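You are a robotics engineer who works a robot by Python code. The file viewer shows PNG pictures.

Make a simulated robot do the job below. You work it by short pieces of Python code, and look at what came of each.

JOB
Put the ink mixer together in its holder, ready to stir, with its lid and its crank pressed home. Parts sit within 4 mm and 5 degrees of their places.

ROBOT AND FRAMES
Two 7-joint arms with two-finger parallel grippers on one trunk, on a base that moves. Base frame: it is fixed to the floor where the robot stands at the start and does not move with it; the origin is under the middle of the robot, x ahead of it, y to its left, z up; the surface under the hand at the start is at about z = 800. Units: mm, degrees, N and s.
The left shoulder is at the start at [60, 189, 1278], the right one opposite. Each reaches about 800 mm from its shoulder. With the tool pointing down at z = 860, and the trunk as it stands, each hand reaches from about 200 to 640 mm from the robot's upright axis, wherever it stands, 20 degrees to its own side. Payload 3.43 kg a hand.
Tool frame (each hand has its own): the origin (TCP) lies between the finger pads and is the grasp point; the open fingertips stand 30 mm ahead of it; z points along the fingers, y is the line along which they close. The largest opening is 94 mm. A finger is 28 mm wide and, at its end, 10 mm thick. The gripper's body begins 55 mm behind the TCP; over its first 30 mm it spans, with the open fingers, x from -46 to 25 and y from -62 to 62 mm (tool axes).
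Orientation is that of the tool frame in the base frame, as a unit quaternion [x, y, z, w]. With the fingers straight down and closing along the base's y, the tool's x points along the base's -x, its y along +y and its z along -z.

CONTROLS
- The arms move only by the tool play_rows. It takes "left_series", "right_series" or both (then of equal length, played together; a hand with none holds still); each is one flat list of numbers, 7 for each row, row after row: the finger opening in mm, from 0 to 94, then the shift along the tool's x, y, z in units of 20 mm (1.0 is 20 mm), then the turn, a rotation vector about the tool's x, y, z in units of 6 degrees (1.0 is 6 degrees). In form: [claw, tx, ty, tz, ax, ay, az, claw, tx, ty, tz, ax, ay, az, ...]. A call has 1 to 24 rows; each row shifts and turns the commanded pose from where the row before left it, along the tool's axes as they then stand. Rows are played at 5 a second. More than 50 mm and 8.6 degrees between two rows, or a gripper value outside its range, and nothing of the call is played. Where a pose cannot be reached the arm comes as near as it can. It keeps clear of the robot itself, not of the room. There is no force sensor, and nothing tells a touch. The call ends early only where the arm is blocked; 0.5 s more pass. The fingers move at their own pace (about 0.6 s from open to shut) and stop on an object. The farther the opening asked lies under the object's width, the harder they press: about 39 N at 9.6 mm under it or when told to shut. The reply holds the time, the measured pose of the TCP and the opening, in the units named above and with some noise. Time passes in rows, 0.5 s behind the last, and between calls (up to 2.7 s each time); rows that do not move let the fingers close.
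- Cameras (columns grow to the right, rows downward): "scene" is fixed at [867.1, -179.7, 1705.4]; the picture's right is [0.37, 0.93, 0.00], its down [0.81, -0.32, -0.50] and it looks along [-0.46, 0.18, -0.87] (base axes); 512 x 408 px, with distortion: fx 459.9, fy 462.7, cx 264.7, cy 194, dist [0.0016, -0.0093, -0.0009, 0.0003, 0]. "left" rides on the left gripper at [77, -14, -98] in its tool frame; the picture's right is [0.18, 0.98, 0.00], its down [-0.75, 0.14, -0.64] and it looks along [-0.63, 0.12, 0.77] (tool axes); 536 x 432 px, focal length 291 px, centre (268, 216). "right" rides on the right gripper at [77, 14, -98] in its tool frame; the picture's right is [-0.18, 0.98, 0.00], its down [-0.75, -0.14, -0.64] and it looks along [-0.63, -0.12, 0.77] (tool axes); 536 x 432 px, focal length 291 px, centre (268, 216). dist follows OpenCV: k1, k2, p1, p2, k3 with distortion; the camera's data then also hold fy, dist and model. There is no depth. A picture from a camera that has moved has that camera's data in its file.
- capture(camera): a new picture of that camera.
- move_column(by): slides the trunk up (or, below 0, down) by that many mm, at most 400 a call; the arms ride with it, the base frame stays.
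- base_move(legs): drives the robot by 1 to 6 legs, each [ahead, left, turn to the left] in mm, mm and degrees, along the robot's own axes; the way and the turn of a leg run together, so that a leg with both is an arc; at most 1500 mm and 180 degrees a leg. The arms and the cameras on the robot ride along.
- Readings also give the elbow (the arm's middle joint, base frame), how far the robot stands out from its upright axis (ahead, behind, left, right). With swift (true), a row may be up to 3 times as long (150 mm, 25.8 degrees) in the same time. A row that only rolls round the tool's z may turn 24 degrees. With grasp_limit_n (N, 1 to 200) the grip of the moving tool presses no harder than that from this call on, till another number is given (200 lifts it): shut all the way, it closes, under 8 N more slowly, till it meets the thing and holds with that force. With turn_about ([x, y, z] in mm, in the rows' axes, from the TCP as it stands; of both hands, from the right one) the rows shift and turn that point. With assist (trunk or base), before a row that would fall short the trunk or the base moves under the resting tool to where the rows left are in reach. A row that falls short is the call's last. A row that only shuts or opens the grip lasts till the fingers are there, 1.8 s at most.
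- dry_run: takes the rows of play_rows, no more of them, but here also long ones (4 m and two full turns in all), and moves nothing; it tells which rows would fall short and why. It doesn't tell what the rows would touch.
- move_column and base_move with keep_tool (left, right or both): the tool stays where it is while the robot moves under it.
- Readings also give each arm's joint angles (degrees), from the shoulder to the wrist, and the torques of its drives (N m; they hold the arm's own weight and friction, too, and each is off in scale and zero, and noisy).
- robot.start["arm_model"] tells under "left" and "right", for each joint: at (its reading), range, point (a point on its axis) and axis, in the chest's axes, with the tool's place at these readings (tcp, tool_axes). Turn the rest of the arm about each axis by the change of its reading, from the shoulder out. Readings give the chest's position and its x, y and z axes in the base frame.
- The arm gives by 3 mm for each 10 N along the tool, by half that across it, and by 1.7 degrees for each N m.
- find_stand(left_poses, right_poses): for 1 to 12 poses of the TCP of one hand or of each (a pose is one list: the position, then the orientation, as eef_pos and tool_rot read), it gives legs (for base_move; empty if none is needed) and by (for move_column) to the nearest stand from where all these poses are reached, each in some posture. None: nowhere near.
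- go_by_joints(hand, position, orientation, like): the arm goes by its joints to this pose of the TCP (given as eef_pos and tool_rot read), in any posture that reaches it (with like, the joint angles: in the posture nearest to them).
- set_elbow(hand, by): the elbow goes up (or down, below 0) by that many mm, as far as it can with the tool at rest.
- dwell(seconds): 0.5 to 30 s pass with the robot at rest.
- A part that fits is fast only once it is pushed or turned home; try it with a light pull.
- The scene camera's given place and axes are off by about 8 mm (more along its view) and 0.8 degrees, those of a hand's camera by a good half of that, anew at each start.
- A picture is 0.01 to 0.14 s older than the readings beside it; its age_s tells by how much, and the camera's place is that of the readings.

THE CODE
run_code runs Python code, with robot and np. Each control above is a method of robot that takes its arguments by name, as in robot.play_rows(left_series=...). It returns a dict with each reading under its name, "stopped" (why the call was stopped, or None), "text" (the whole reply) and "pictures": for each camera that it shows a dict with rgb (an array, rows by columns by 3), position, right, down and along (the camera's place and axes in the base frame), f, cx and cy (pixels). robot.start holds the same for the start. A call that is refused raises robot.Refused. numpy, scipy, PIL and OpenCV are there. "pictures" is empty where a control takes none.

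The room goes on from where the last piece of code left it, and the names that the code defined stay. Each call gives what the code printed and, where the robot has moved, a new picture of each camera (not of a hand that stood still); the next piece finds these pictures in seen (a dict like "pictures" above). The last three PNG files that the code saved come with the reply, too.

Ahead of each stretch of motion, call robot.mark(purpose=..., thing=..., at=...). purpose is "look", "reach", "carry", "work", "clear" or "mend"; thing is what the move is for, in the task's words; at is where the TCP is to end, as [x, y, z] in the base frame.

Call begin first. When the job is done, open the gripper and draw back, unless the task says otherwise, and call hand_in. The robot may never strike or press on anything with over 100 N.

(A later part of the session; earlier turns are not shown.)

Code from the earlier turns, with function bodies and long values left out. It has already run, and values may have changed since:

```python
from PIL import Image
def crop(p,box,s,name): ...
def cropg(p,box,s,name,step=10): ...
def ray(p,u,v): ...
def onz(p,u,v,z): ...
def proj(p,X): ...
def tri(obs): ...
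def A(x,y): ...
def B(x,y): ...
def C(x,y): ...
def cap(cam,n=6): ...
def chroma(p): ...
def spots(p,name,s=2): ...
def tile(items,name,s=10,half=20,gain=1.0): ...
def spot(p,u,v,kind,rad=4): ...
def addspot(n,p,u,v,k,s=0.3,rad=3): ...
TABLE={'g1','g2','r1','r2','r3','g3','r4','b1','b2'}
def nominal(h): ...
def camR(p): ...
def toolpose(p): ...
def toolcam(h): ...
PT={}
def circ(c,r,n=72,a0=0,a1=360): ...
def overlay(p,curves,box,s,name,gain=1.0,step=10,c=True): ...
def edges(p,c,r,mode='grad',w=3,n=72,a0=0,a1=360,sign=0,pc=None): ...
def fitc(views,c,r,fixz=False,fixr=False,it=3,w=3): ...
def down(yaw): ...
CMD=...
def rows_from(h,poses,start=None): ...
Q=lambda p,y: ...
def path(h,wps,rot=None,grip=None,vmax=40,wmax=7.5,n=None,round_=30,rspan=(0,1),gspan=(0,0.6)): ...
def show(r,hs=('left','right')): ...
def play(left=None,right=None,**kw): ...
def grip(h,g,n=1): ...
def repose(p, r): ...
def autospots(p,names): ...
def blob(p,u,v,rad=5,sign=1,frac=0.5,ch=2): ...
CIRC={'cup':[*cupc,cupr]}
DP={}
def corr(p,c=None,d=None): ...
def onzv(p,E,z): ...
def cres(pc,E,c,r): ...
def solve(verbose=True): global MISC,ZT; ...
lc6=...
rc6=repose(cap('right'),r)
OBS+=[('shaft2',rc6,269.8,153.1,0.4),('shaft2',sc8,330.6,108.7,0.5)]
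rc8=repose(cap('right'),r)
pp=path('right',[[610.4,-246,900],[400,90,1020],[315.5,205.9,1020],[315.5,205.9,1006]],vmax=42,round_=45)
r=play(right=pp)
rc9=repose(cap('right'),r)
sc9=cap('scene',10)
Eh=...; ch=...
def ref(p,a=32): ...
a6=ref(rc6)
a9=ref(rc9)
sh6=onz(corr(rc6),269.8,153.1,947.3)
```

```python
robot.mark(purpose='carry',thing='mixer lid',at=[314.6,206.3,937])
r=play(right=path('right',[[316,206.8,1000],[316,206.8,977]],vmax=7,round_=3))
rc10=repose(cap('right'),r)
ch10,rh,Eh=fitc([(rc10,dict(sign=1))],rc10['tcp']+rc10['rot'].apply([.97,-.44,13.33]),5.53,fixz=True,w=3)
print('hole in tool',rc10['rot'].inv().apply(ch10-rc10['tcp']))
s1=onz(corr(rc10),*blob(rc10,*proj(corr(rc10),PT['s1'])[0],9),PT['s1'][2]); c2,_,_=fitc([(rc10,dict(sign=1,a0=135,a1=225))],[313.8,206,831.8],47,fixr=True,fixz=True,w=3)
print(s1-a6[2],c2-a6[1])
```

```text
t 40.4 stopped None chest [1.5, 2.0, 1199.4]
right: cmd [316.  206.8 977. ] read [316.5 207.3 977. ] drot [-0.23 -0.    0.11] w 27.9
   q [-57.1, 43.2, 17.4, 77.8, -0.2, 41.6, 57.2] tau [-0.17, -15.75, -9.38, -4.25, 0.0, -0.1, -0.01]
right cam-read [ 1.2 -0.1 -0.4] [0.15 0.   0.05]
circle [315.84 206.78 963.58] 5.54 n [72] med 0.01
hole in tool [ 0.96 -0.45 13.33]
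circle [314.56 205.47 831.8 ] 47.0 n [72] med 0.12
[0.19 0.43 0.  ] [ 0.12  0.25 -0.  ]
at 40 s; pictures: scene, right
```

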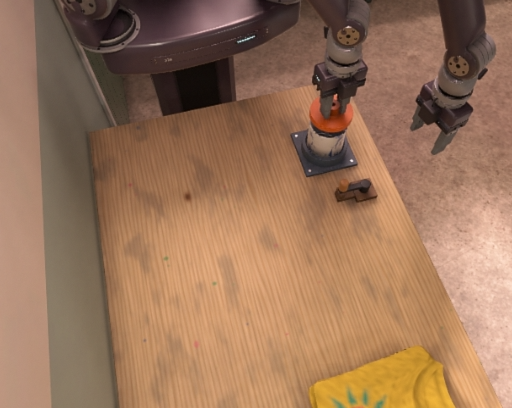

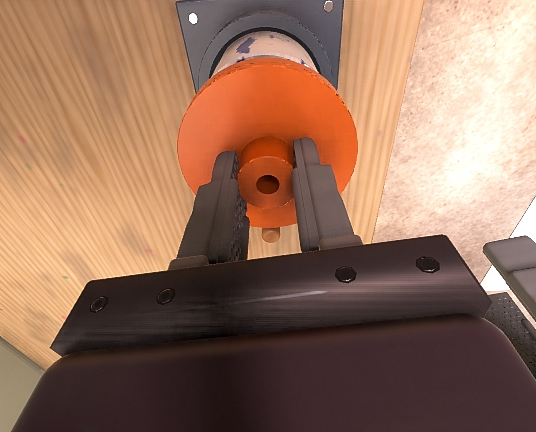

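```python
r=play(right=path('right',[[314.6,206.2,968],[314.6,206.2,952]],vmax=7,round_=3))
rc11=repose(cap('right'),r)
ch11,rh,Eh=fitc([(rc11,dict(sign=1,a0=90,a1=270))],rc11['tcp']+rc11['rot'].apply([.97,-.44,13.33]),5.53,fixz=True,fixr=True,w=2)
print('hole',rc11['tcp']+rc11['rot'].apply([.97,-.44,13.33]),'skirt',rc11['tcp']+rc11['rot'].apply([1.4,-.4,48]))
s1=onz(corr(rc11),*blob(rc11,*proj(corr(rc11),PT['s1'])[0],9),PT['s1'][2]); c2,_,_=fitc([(rc11,dict(sign=1,a0=135,a1=225))],[313.8,206,831.8],47,fixr=True,fixz=True,w=3)
print(s1-a6[2],c2-a6[1])
cropg(rc11,(160,0,380,240),4.2,'a.png')
```

```text
t 41.9 stopped None chest [1.5, 2.1, 1199.4]
right: cmd [314.6 206.2 952. ] read [314.5 205.5 953.1] drot [-0.23 -0.    0.11] w 27.9
   q [-57.3, 45.6, 18.6, 77.1, -0.2, 38.7, 57.4] tau [0.05, -16.0, -9.22, -3.84, 0.03, -0.07, -0.06]
right cam-read [ 1.   0.6 -0.3] [ 0.17 -0.01  0.01]
circle [313.71 205.21 939.7 ] 5.53 n [72] med 0.12
hole [313.78 205.18 939.7 ] skirt [313.35 205.13 905.03]
circle [314.51 205.09 831.8 ] 47.0 n [72] med 0.11
[ 0.17 -0.13  0.  ] [ 0.07 -0.12  0.  ]
at 42 s; pictures: scene, right, a.png
```

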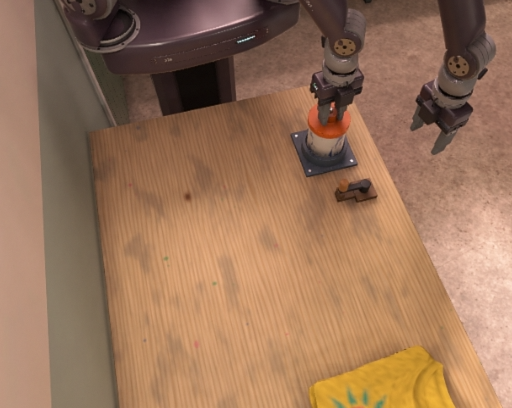

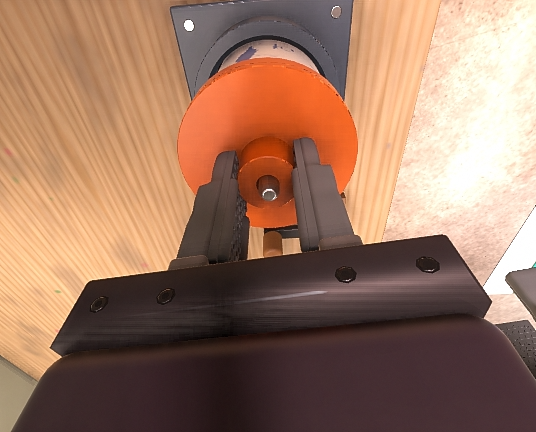

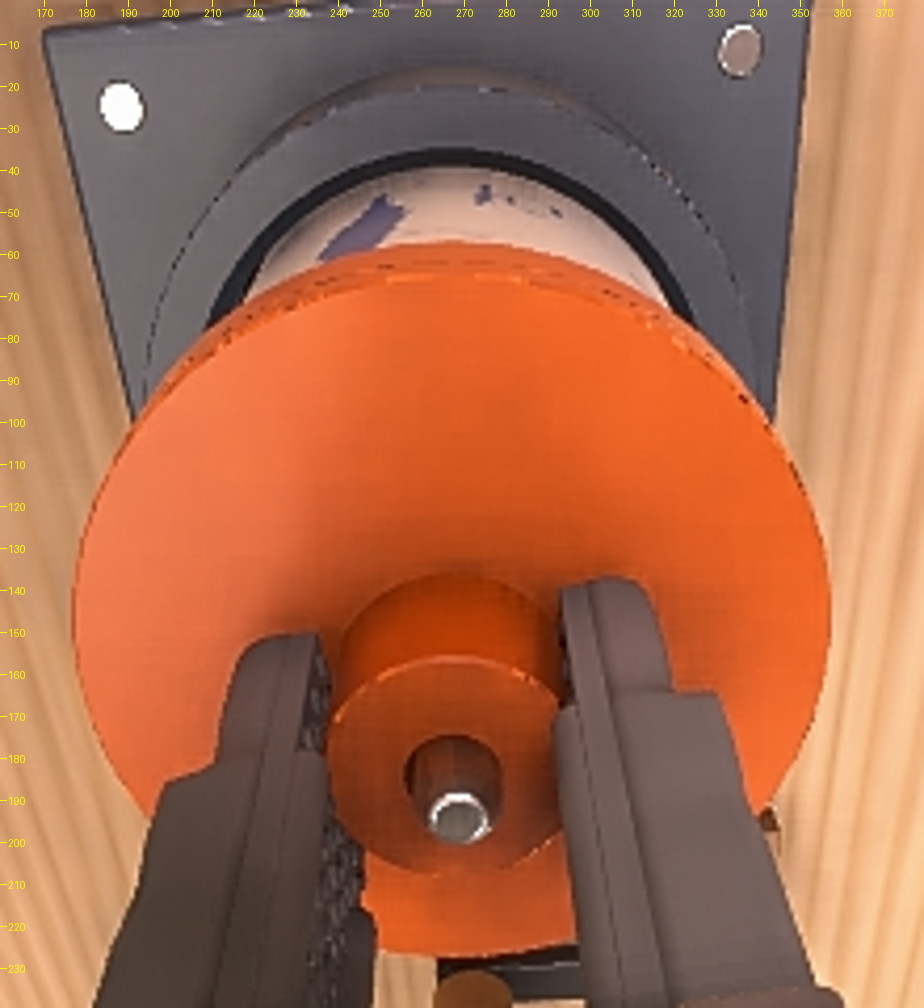

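```python
robot.mark(purpose='work',thing='mixer lid',at=[314.8,206.2,937])
r0=CMD['right'][1]
r=play(right=[(np.array([314.9,206.7,z]),r0,0) for z in (949,945,941,937,933,930,928)])
rc12=repose(cap('right'),r); sc12=cap('scene',10)
cl,rl,El=fitc([(rc12,dict(sign=1,a0=70,a1=125)),(rc12,dict(sign=1,a0=250,a1=290)),(rc12,dict(sign=1,a0=-15,a1=15))],rc12['tcp']+rc12['rot'].apply([1.5,-.4,34.3]),47.27,fixr=True,w=4)
print('lid top in tool',rc12['rot'].inv().apply(cl-rc12['tcp']))
cropg(rc12,(160,0,380,240),4.2,'a.png'); cropg(sc12,(285,80,380,180),9,'b.png')
```

```text
t 43.6 stopped None chest [-0.8, 0.2, 1199.2]
right: cmd [314.9 206.7 928. ] read [315.3 207.2 937.9] drot [-0.11 -0.11  0.46] w 27.9
   q [-57.2, 48.1, 18.7, 75.3, -0.1, 37.9, 56.9] tau [-0.51, -6.42, -2.69, -1.76, 0.11, -1.48, 0.16]
right cam-read [0.1 0.7 0.9] [ 0.07  0.11 -0.01]
circle [313.46 206.87 903.86] 47.27 n [71, 70, 42] med 0.25
lid top in tool [ 1.9  -0.44 34.27]
at 44 s; pictures: scene, right, a.png, b.png
```

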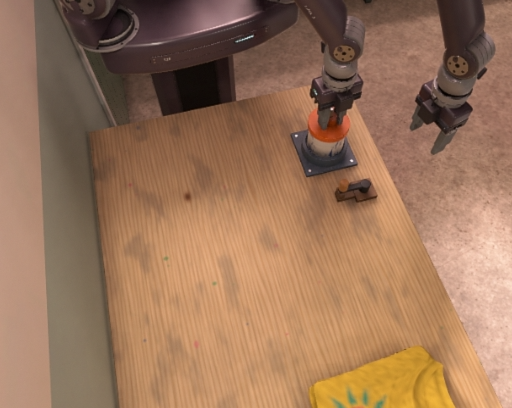

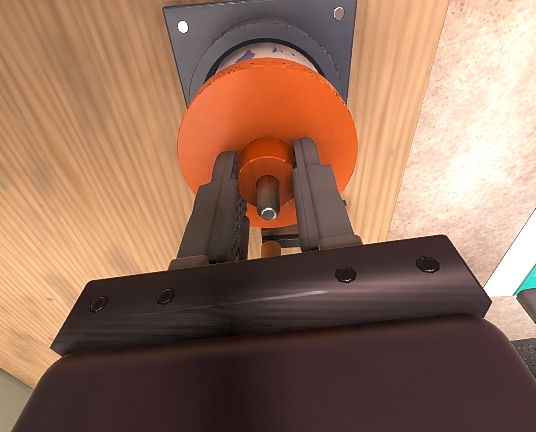

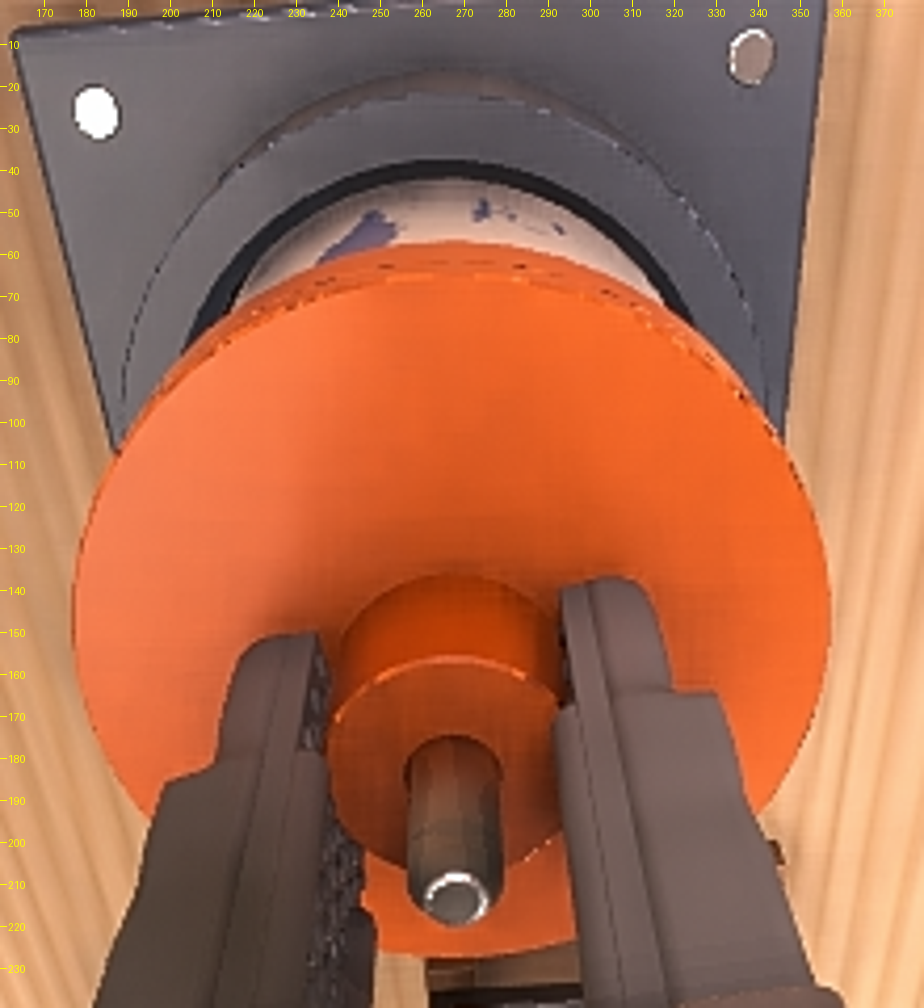

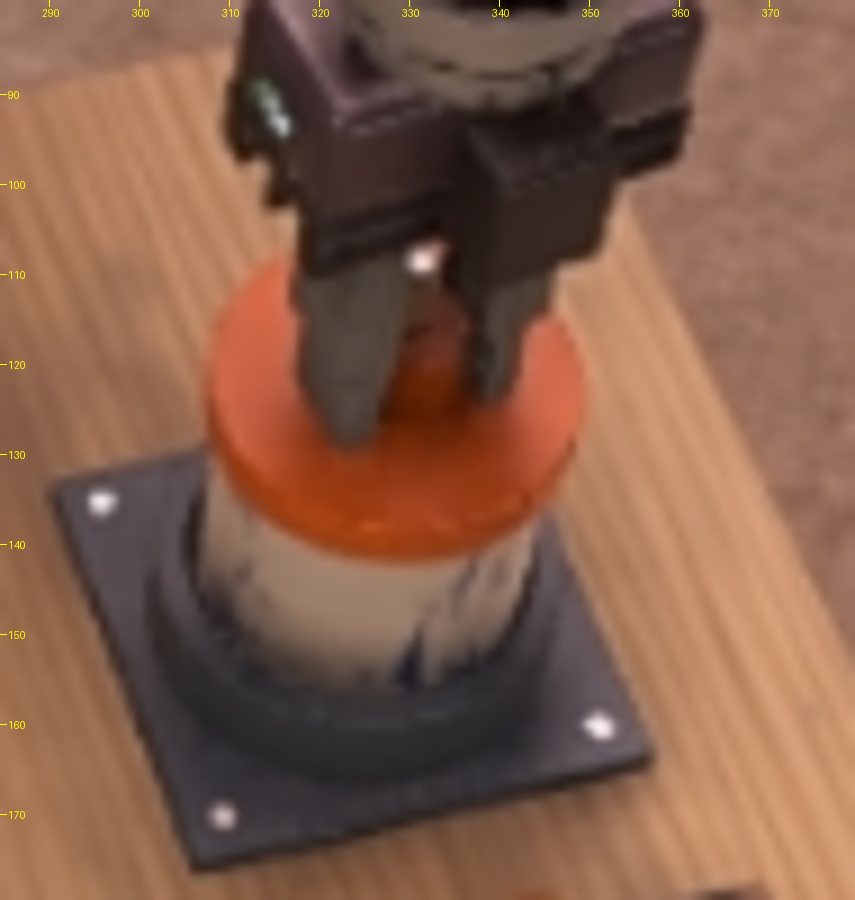

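```python
r=play(right=[(np.array([314.9,206.7,z]),r0,0) for z in (925,922,921,921)])
rc13=repose(cap('right'),r)
def lidtop(p): 
    cl,rl,El=fitc([(p,dict(sign=1,a0=70,a1=125)),(p,dict(sign=1,a0=250,a1=290)),(p,dict(sign=1,a0=-15,a1=15))],p['tcp']+p['rot'].apply([1.5,-.4,34.3]),47.27,fixr=True,w=4)
    print('lid top in tool',p['rot'].inv().apply(cl-p['tcp']))
lidtop(rc13)
for p in (rc12,rc13): print(np.round([blob(p,183,26,9),blob(p,268,213,9,frac=.4)],2))
cropg(rc13,(160,0,380,240),4.2,'a.png')
```

```text
t 44.6 stopped None chest [-1.1, -2.0, 1199.3]
right: cmd [314.9 206.7 921. ] read [315.2 207.2 937.9] drot [-0.11 -0.11  0.46] w 27.9
   q [-57.2, 48.3, 18.6, 75.0, -0.2, 38.1, 57.0] tau [-2.14, 1.42, 2.14, 0.0, 0.55, -2.19, 0.16]
right cam-read [0.1 0.8 0.8] [ 0.03  0.06 -0.03]
circle [313.97 206.93 904.23] 47.27 n [71, 70, 40] med 0.27
lid top in tool [ 1.29 -0.4  33.87]
[[182.46  26.39]
 [268.99 211.57]]
[[182.4   26.46]
 [268.9  211.59]]
at 45 s; pictures: scene, a.png
```

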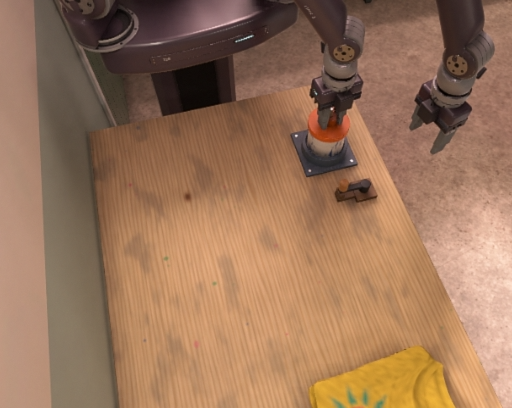

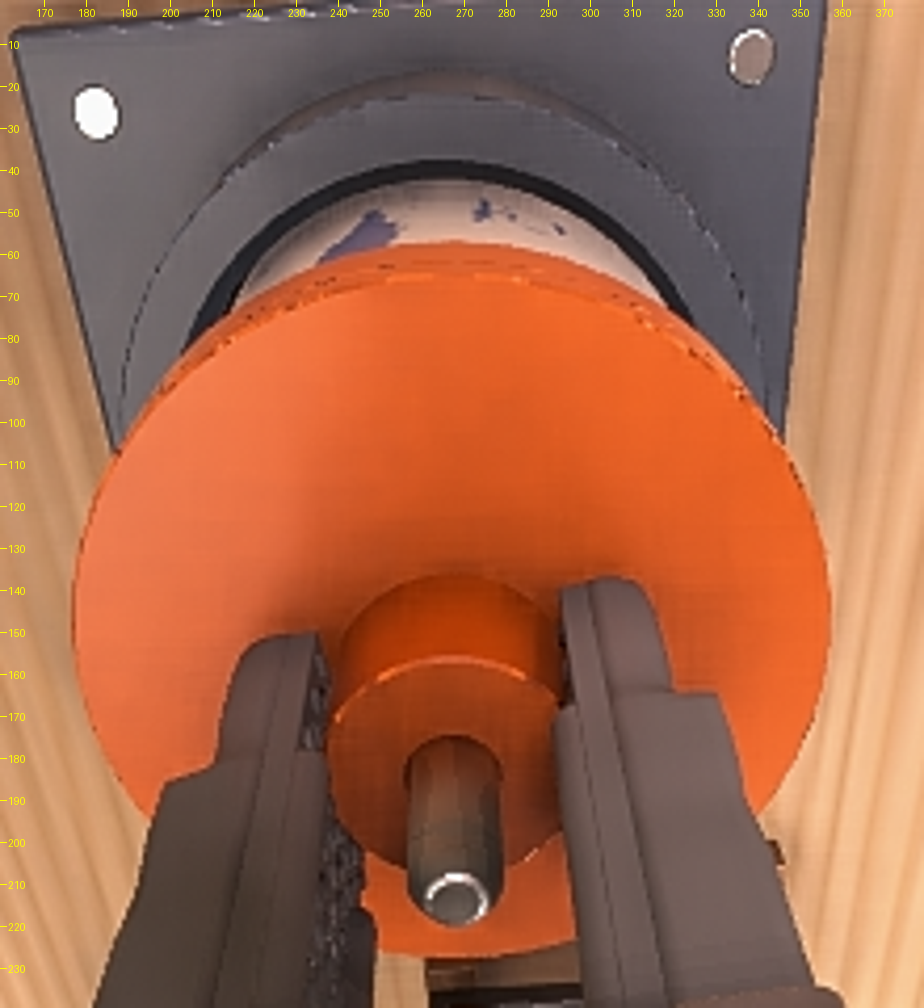

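```python
r=play(right=[(np.array([315.0,206.7,z]),r0,0) for z in (927,934,939,942,943)])
rc14=repose(cap('right'),r)
T=Image.new('RGB',(1260,1120))
for i,p in enumerate((rc13,rc14)):
    cropg(p,(175,0,355,80),7,'/tmp/t.png'); T.paste(Image.open('/tmp/t.png'),(0,560*i))
T.save('a.png')
for p in (rc13,rc14): print(np.round([blob(p,183,26,11),blob(p,268,210,12,frac=.4),blob(p,274.5,49.5,4,-1,ch=0),blob(p,292.5,54,3,-1,ch=0)],2))
```

```text
t 46.1 stopped None chest [1.9, 2.3, 1198.9]
right: cmd [315.  206.7 943. ] read [315.1 206.5 943.9] drot [-0.11 -0.    0.11] w 27.9
   q [-57.3, 46.8, 19.0, 76.3, -0.3, 37.9, 57.4] tau [-0.7, -16.58, -9.89, -4.1, -0.04, 0.07, 0.01]
right cam-read [-0.6  0.5 -1.7] [ 0.   -0.07  0.02]
[[182.4   26.46]
 [268.9  211.58]
 [274.44  48.62]
 [292.7   54.18]]
[[183.63  25.92]
 [268.99 211.52]
 [274.85  48.7 ]
 [292.78  54.24]]
at 46 s; pictures: scene, right, t.png, a.png
```

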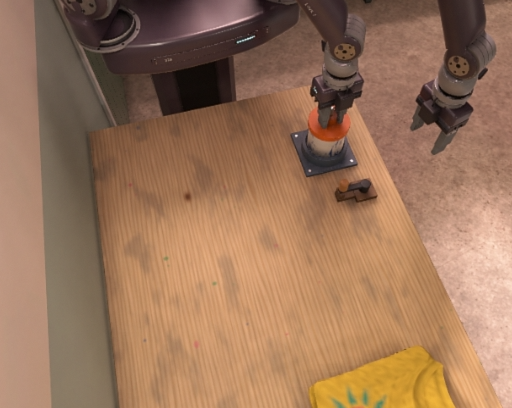

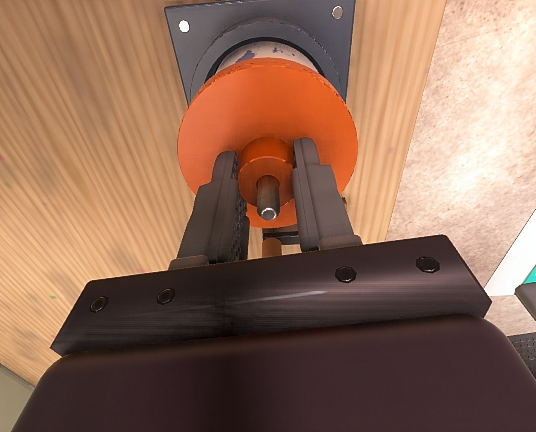

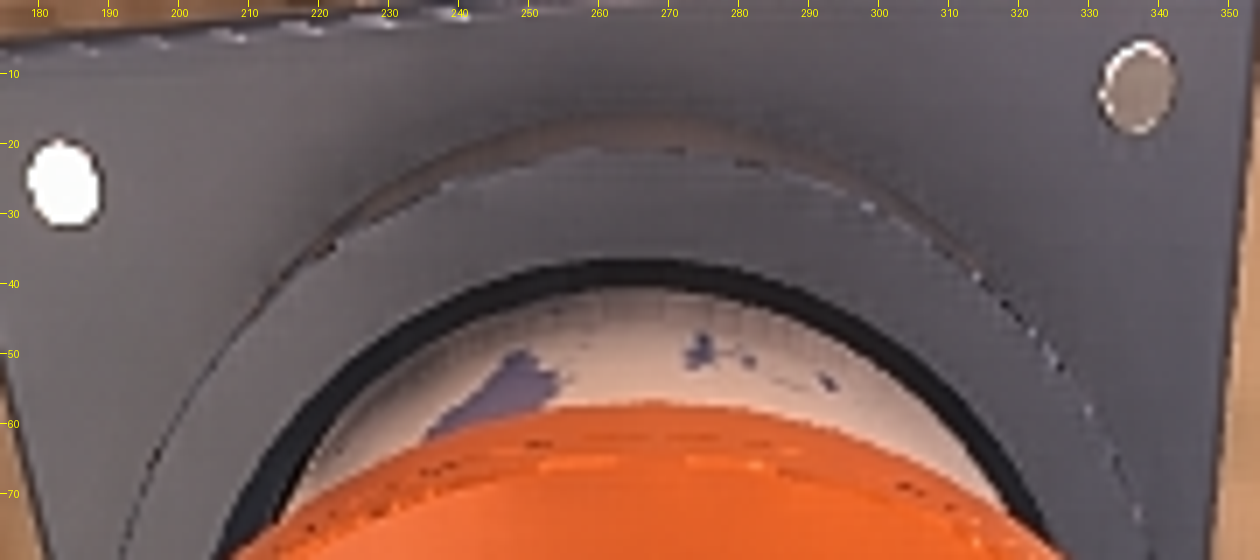

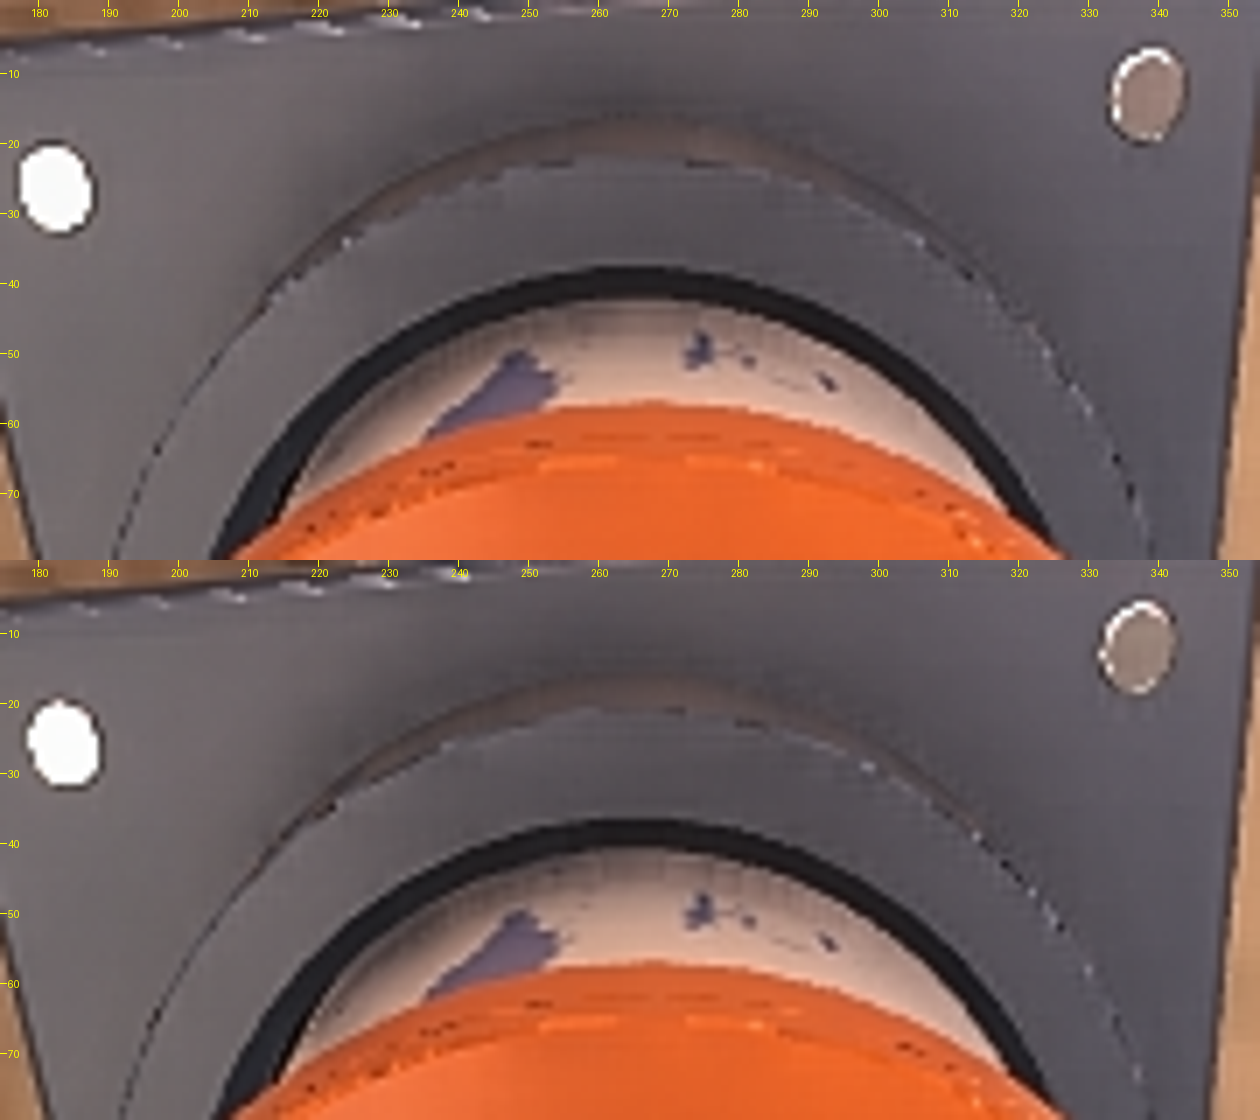

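```python
robot.mark(purpose='work',thing='mixer lid',at=[314.8,206.4,938])
a=np.array([314.8,206.5,935.5])
play(right=[(np.array([314.9,206.6,939.5]),r0,0),(a,r0,0)])
robot.mark(purpose='clear',thing='mixer lid',at=[335,-130,1040])
pp=[(a,r0,55)]
CM=CMD['right']; CMD['right']=[a,r0,55]
pp+=path('right',[[314.8,206.5,1022],[335,-130,1040]],vmax=42,grip=70,round_=35,gspan=(0.3,0.8)); CMD['right']=CM
r=play(right=pp)
rc15=repose(cap('right'),r); sc15=cap('scene',10); lc15=repose(cap('left'),r)
cropg(sc15,(285,80,390,210),8,'b.png'); cropg(lc15,(190,165,280,280),9,'a.png')
```

```text
t 46.7 stopped None chest [0.8, 1.7, 1199.0]
right: cmd [314.8 206.5 935.5] read [314.2 206.5 938.4] drot [ 0.   -0.11  0.23] w 27.9
   q [-57.2, 47.4, 19.2, 76.0, -0.1, 37.3, 57.1] tau [-0.16, -13.62, -8.14, -3.79, -0.13, -0.22, 0.02]
t 50.3 stopped None chest [0.1, 1.0, 1199.2]
right: cmd [ 335. -130. 1040.] read [ 334.4 -128.8 1041. ] drot [ 0. -0.  0.] w 69.7
   q [-12.2, 3.5, 29.1, 120.5, 0.1, 26.9, 12.1] tau [-0.66, -7.24, -6.66, -3.48, 0.02, 0.1, -0.04]
right cam-read [-0.7 -0.2  1.1] [ 0.08 -0.01  0.04]
left cam-read [ 1.7  1.  -0.6] [-0.02  0.03 -0.1 ]
at 50 s; pictures: scene, right, b.png, a.png
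```

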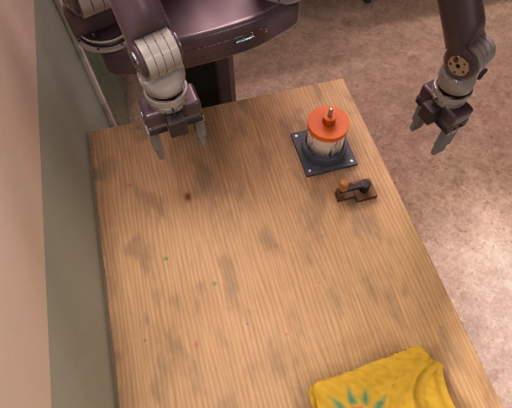

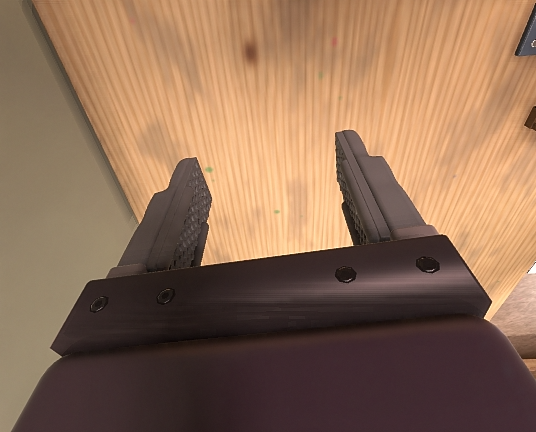

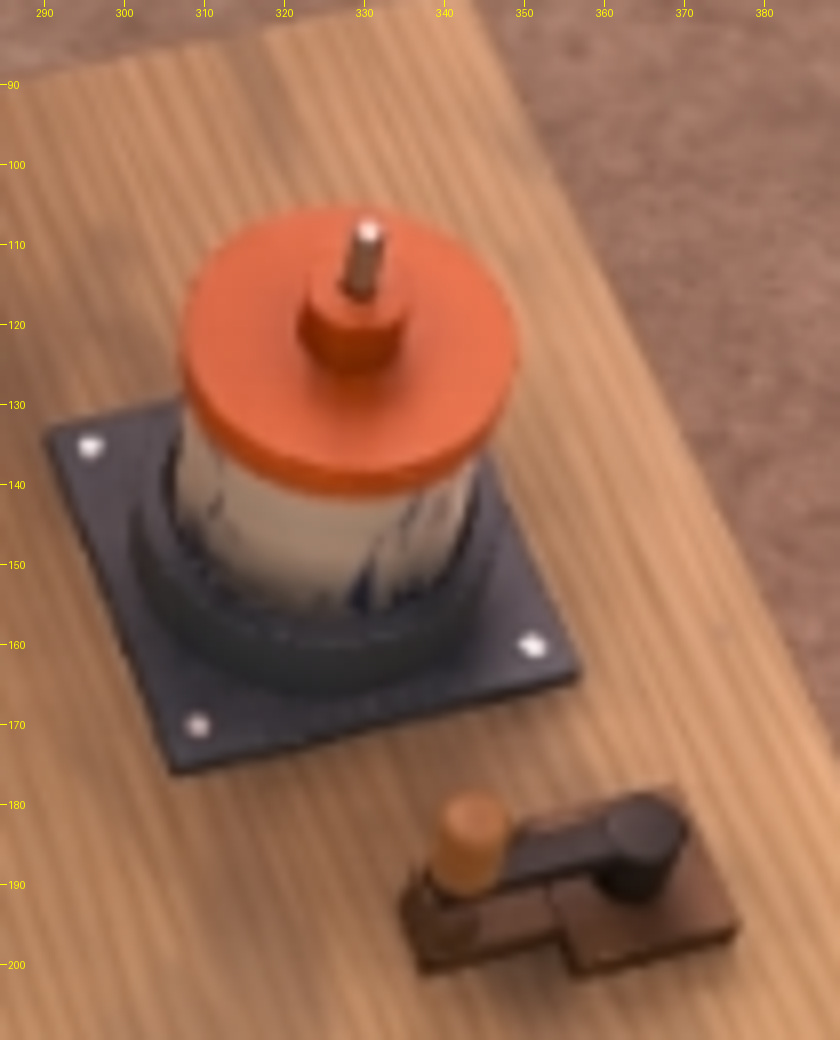

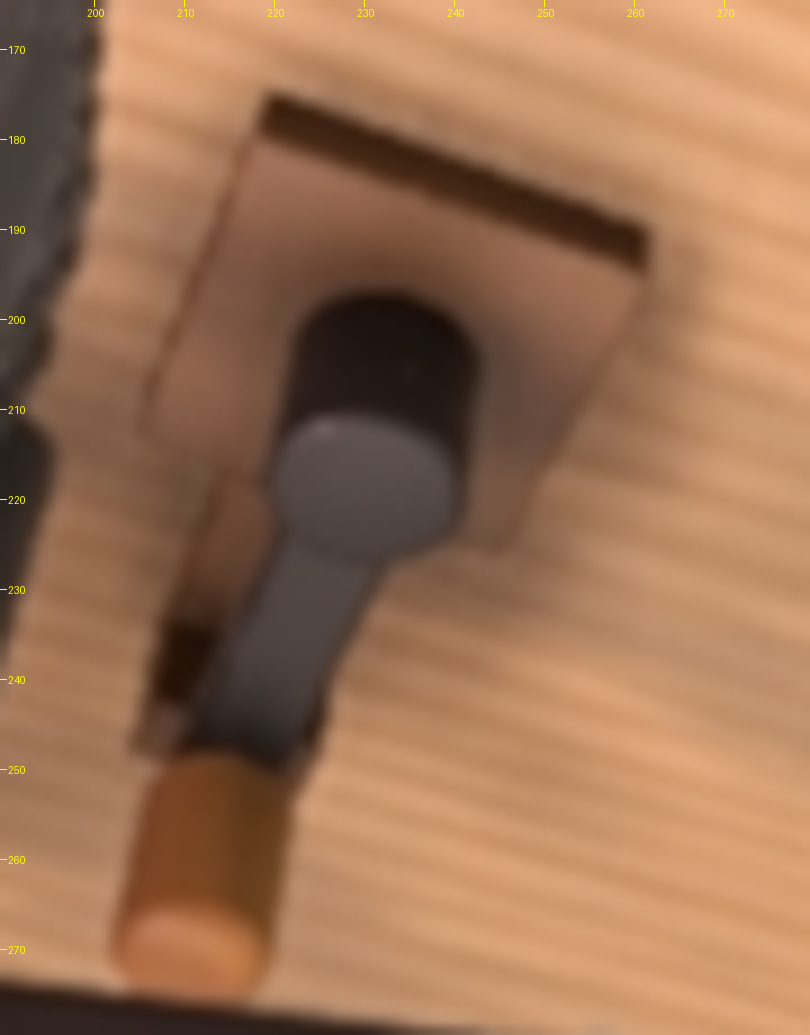

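```python
robot.mark(purpose='reach',thing='mixer crank',at=[452.8,240.7,842.5])
pp=path('left',[[452.5,252,930],[452.5,241.3,885]],down(-97),grip=46,vmax=32,round_=40,rspan=(0,0.8))
print(len(pp),robot.dry_run(left_series=rows_from('left',pp))['text'])
r=play(left=pp)
lc7=repose(cap('left'),r)
overlay(lc7,[circ(PT['hub'],11),circ([*PT['hub'][:2],805],11),circ(PT['knob'],9)],(190,70,350,290),4.5,'a.png',1.3)
```

```text
8 every row is in reach
t 52.4 stopped None chest [0.2, 0.7, 1199.2]
left: cmd [452.5 241.3 885. ] read [450.7 240.8 886.1] drot [ 0.25  0.07 -0.06] w 45.6
   q [7.4, 42.2, 29.3, 88.6, -0.6, 19.9, -104.0] tau [-0.11, -12.77, -9.24, -2.98, -0.12, 0.04, -0.05]
left cam-read [ 1.1  0.2 -1. ] [ 0.03 -0.02 -0.2 ]
at 52 s; pictures: scene, left, a.png
```

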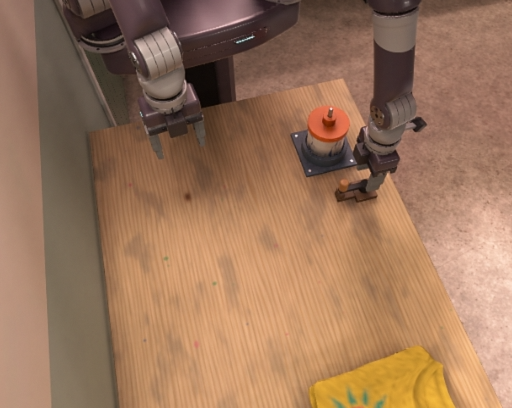

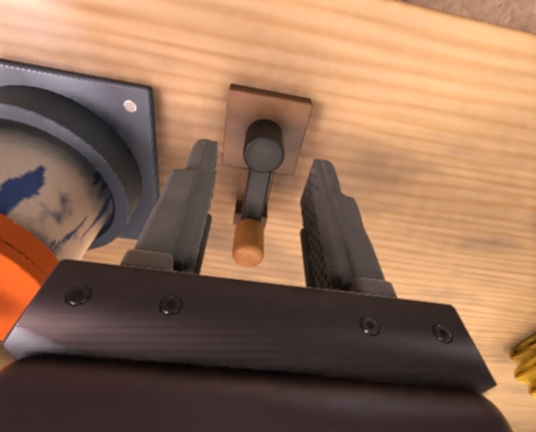

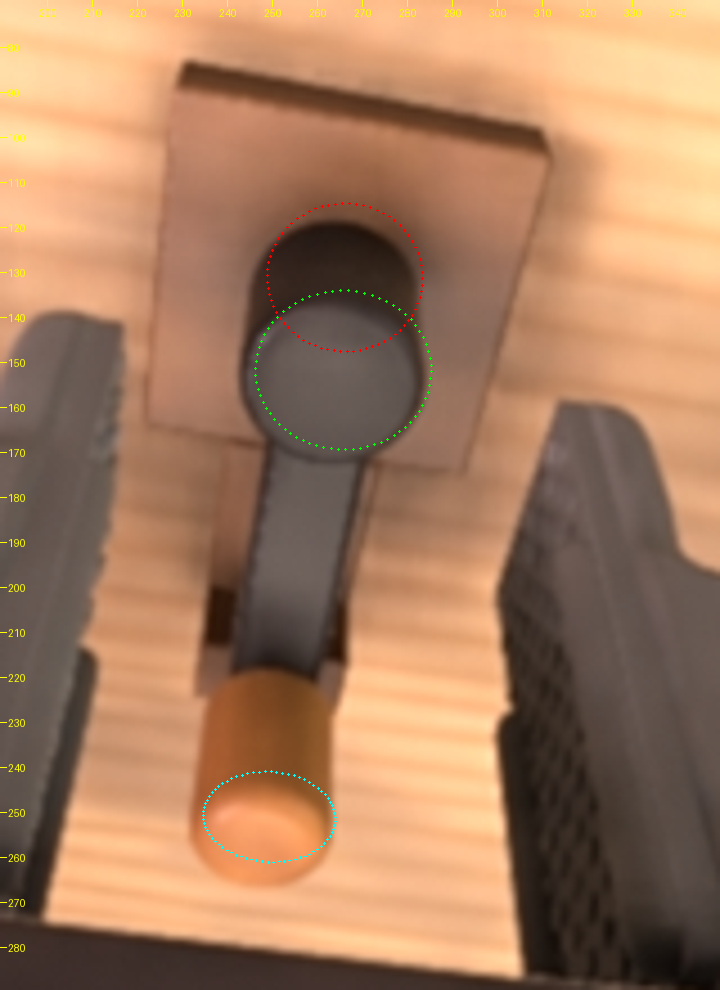

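```python
OBS+=[('hub',lc7,263.1,154.6,0.5),('hub',lc6,229.8,218.7,0.5),('knob',lc7,247.4,256.3,0.8),('s3',sc15,*blob(sc15,351,160,3),0.3),('s3',lc7,*blob(lc7,130,106,10),0.7),('s4',lc6,*blob(lc6,44,135,7),0.7),
      ('rc_a',lc7,230.3,83.0,0.7),('rc_a',lc6,219.2,174.6,0.6),('rc_b',lc7,310,98,0.7),('rc_b',lc6,261.5,190.2,0.6),('rc_c',lc7,312.3,104.3,0.7),('rc_c',lc6,261.3,195,0.6)]
TABLE|={'rc_a','rc_b'}
solve()
print('hub in tool',lc7['rot'].inv().apply(PT['hub']-lc7['tcp']-DP[id(lc7)][:3]), PT['hub']-lc7['tcp']-DP[id(lc7)][:3])
pc=corr(lc7);H=PT['hub']
print('r top',[np.linalg.norm(onz(pc,*uv,H[2])[:2]-H[:2]).round(2) for uv in ((243,152),(283.3,155),(263,172.5))])
for z in (803,805,807,809): print(z,np.linalg.norm(onz(pc,263.5,118.5,z)[:2]-H[:2]).round(2))
```

```text
cost 63.425097238588805 692 {'scene': array([  6.03,  -9.07, -12.72,   0.13,   0.17,  -0.04]), 'left': array([ 3.07, -2.59,  1.57, -0.41,  0.08, -0.22]), 'right': array([-1.13,  2.89, -4.84,  0.13,  0.33,  0.22])} misc [797.77  24.13 -62.33  38.59  21.16  13.37  30.53]
cup [591.16 197.92 891.67  41.49] [0.58 0.39 1.24 0.19] [('s', 0.16), ('l', 0.2), ('l', 0.14), ('l', 0.32)]
cup2 [313.14 205.75 900.32  41.76] [0.46 0.37 1.15 0.18] [('s', 0.18), ('l', 0.43), ('r', 0.17)]
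cup2i [314.52 205.76 897.53  40.48] [1.23 0.38 2.91 0.6 ] [('r', 0.37), ('r', 0.16), ('r', 0.07)]
ring [313.33 206.23 832.3   54.8 ] [0.43 0.48 1.5  0.28] [('s', 0.14), ('r', 0.21), ('l', 0.28)]
sd [2.63 3.33 1.48 0.18 0.15 0.07 0.24 0.7  0.84 0.1  0.09 0.07 0.26 0.69 0.85 0.09 0.08 0.07 1.18 0.8  1.12 0.56 0.31 0.28 0.96]
hub [451.93 240.41 833.53] [0.38 0.42 1.26]
knob [445.42 185.71 860.72] [0.47 0.52 1.27]
lidh [ 607.46 -248.11  832.57] [0.83 0.5  1.58]
rc_c [479.35 260.73 806.46] [0.69 1.27 2.87]
s1 [255.15 158.74 805.94] [0.48 0.47 1.6 ]
s2 [359.8  146.77 804.44] [0.56 0.75 1.67]
s3 [370.6  252.54 804.53] [0.83 0.54 1.73]
s4 [266.4  263.99 806.1 ] [0.51 0.53 1.44]
shaft [ 314.49 -143.57  936.63] [0.46 0.35 1.26]
shaft2 [312.92 206.19 948.18] [0.69 0.4  1.51]
right [ 336.23  -99.41 1153.04] [-0.28 -0.2  -0.05 -0.03  0.04  0.02]
left [ 443.74  198.97 1098.09] [-0.03 -0.26  0.12 -0.02  0.   -0.  ]
left [ 443.42  198.87 1019.61] [-0.06 -0.17  0.06 -0.04  0.01  0.  ]
right [ 335.47 -100.78 1072.68] [-0.13  0.43  1.14  0.03 -0.02 -0.01]
left [588.82 197.3  946.56] [ 0.11 -0.03  0.3   0.   -0.01  0.  ]
left [311.04 206.61 924.81] [-0.22 -0.18  0.06 -0.    0.01  0.  ]
right [ 312.69 -143.36  978.49] [ 0.29 -0.31 -0.21  0.   -0.02 -0.01]
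right [ 313.1   205.11 1041.02] [ 0.33  0.24  0.05  0.02  0.01 -0.  ]
right [ 605.08 -249.95  887.75] [-0.44  0.73 -0.67 -0.    0.01 -0.02]
right [312.61 207.31 936.06] [-0.03 -0.71 -0.03 -0.   -0.   -0.  ]
right [312.34 205.24 996.23] [-0.18  0.05 -0.02  0.01  0.   -0.  ]
right [ 609.9  -247.01  845.33] [ 0.14  0.14 -0.25 -0.   -0.   -0.  ]
left [450.96 240.86 885.85] [ 0.41  0.09 -0.36 -0.   -0.01 -0.  ]
left [450.76 364.21 965.15] [ 0.1   0.15  0.05 -0.03 -0.    0.01]
hub in tool [-0.69  0.69 51.95] [  0.55  -0.53 -51.95]
r top [np.float64(11.46), np.float64(11.24), np.float64(11.8)]
803 8.52
805 9.31
807 10.1
809 10.89
at 52 s; pictures: none, as the robot has not moved
```

```python
robot.mark(purpose='reach',thing='mixer crank',at=[451.9,240.4,846])
pp=path('left',[[452.8,240.8,845]],vmax=15)
pp+=[(pp[-1][0],pp[-1][1],46),(pp[-1][0],pp[-1][1],0)]
r=play(left=pp,grasp_limit_n=45)
lc8=repose(cap('left'),r)
overlay(lc8,[circ(PT['hub'],11.3),circ([*PT['hub'][:2],808.5],11.3),circ(PT['knob'],9)],(190,90,350,290),5,'a.png',1.5)
```

```text
t 54.2 stopped None chest [0.3, 0.7, 1199.2]
left: cmd [452.8 240.8 845. ] read [451.9 240.4 845.7] drot [-0.02 -0.32 -0.22] w 22.8
   q [7.6, 48.6, 30.3, 84.2, 0.2, 16.5, -105.0] tau [0.47, -14.3, -8.79, -2.2, 0.04, -0.15, -0.12]
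left cam-read [ 1.7  1.1 -0.9] [ 0.01  0.08 -0.04]
at 54 s; pictures: scene, left, a.png
```

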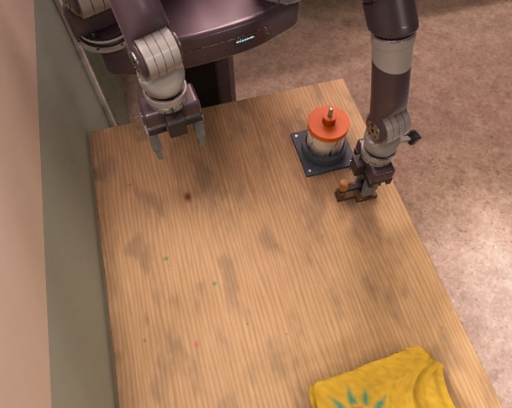

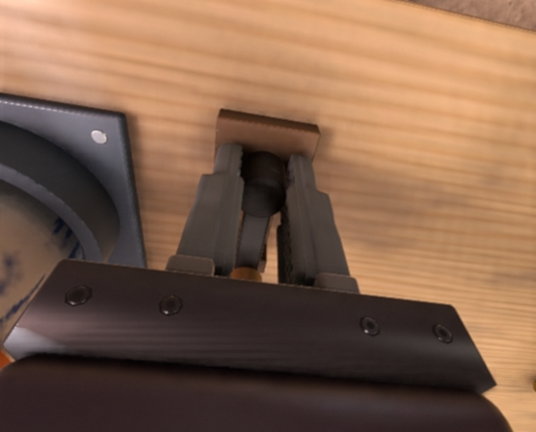

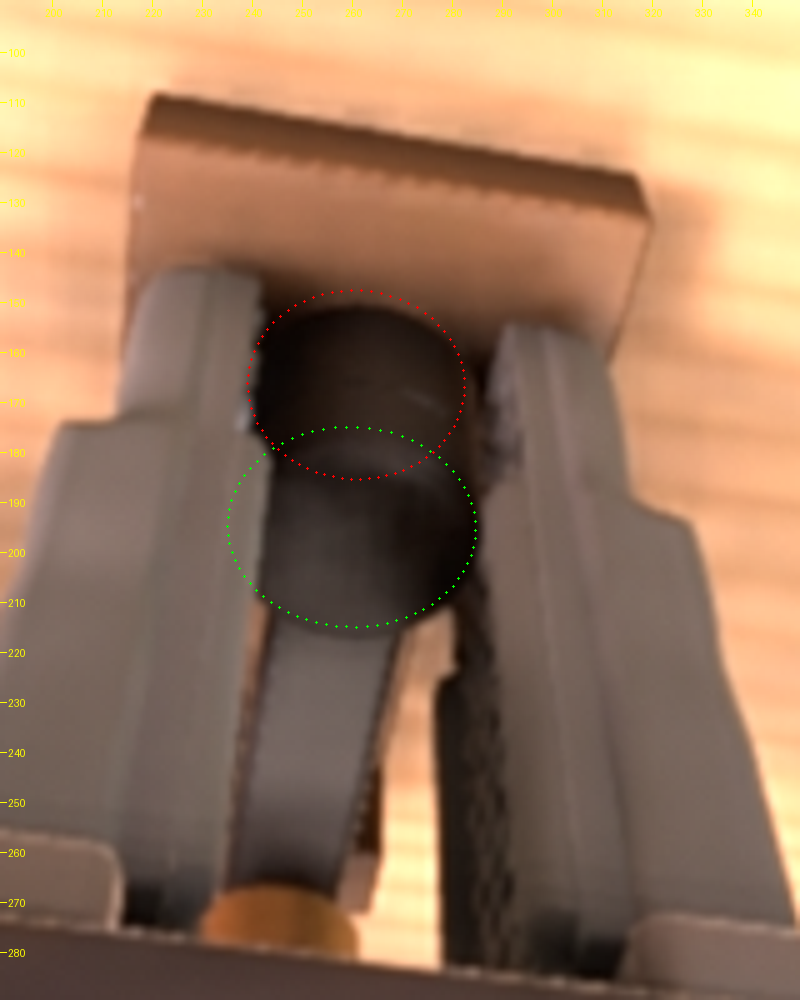

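```python
robot.mark(purpose='carry',thing='mixer crank',at=[313.3,206.5,967])
rl0=CMD['left'][1]
pp=[(np.array([452.8,240.8,z]),rl0,0) for z in (849,857,869)]
CM=CMD['left']; CMD['left']=[pp[-1][0],rl0,0]
pp+=path('left',[[452.8,240.8,960],[385,224,1025],[313.8,206.6,1025],[313.8,206.6,1017]],vmax=34,round_=40); CMD['left']=CM
print(len(pp),robot.dry_run(left_series=rows_from('left',pp))['text'])
r=play(left=pp)
lc9=repose(cap('left'),r); sc16=cap('scene',10)
SH=onz(corr(sc15),*blob(sc15,330.5,108.3,3),948); print(SH)
overlay(lc9,[circ(SH,3),circ([*SH[:2],925],14.8),circ([*SH[:2],904],47.2)],(170,40,360,240),5,'a.png',1.3)
cropg(sc16,(285,60,390,210),7,'b.png')
```

```text
13 every row is in reach
t 57.3 stopped None chest [-0.2, 0.6, 1199.2]
left: cmd [ 313.8  206.6 1017. ] read [ 311.8  206.5 1017.9] drot [-0.01 -0.16 -0.22] w 22.8
   q [4.2, 2.7, 32.8, 124.9, 0.1, 19.3, -101.5] tau [-0.09, -8.04, -7.86, -2.45, -0.03, 0.06, -0.07]
left cam-read [ 3.4  2.2 -0.8] [ 0.1  -0.1  -0.02]
[311.65 206.4  948.  ]
at 57 s; pictures: scene, left, a.png, b.png
```

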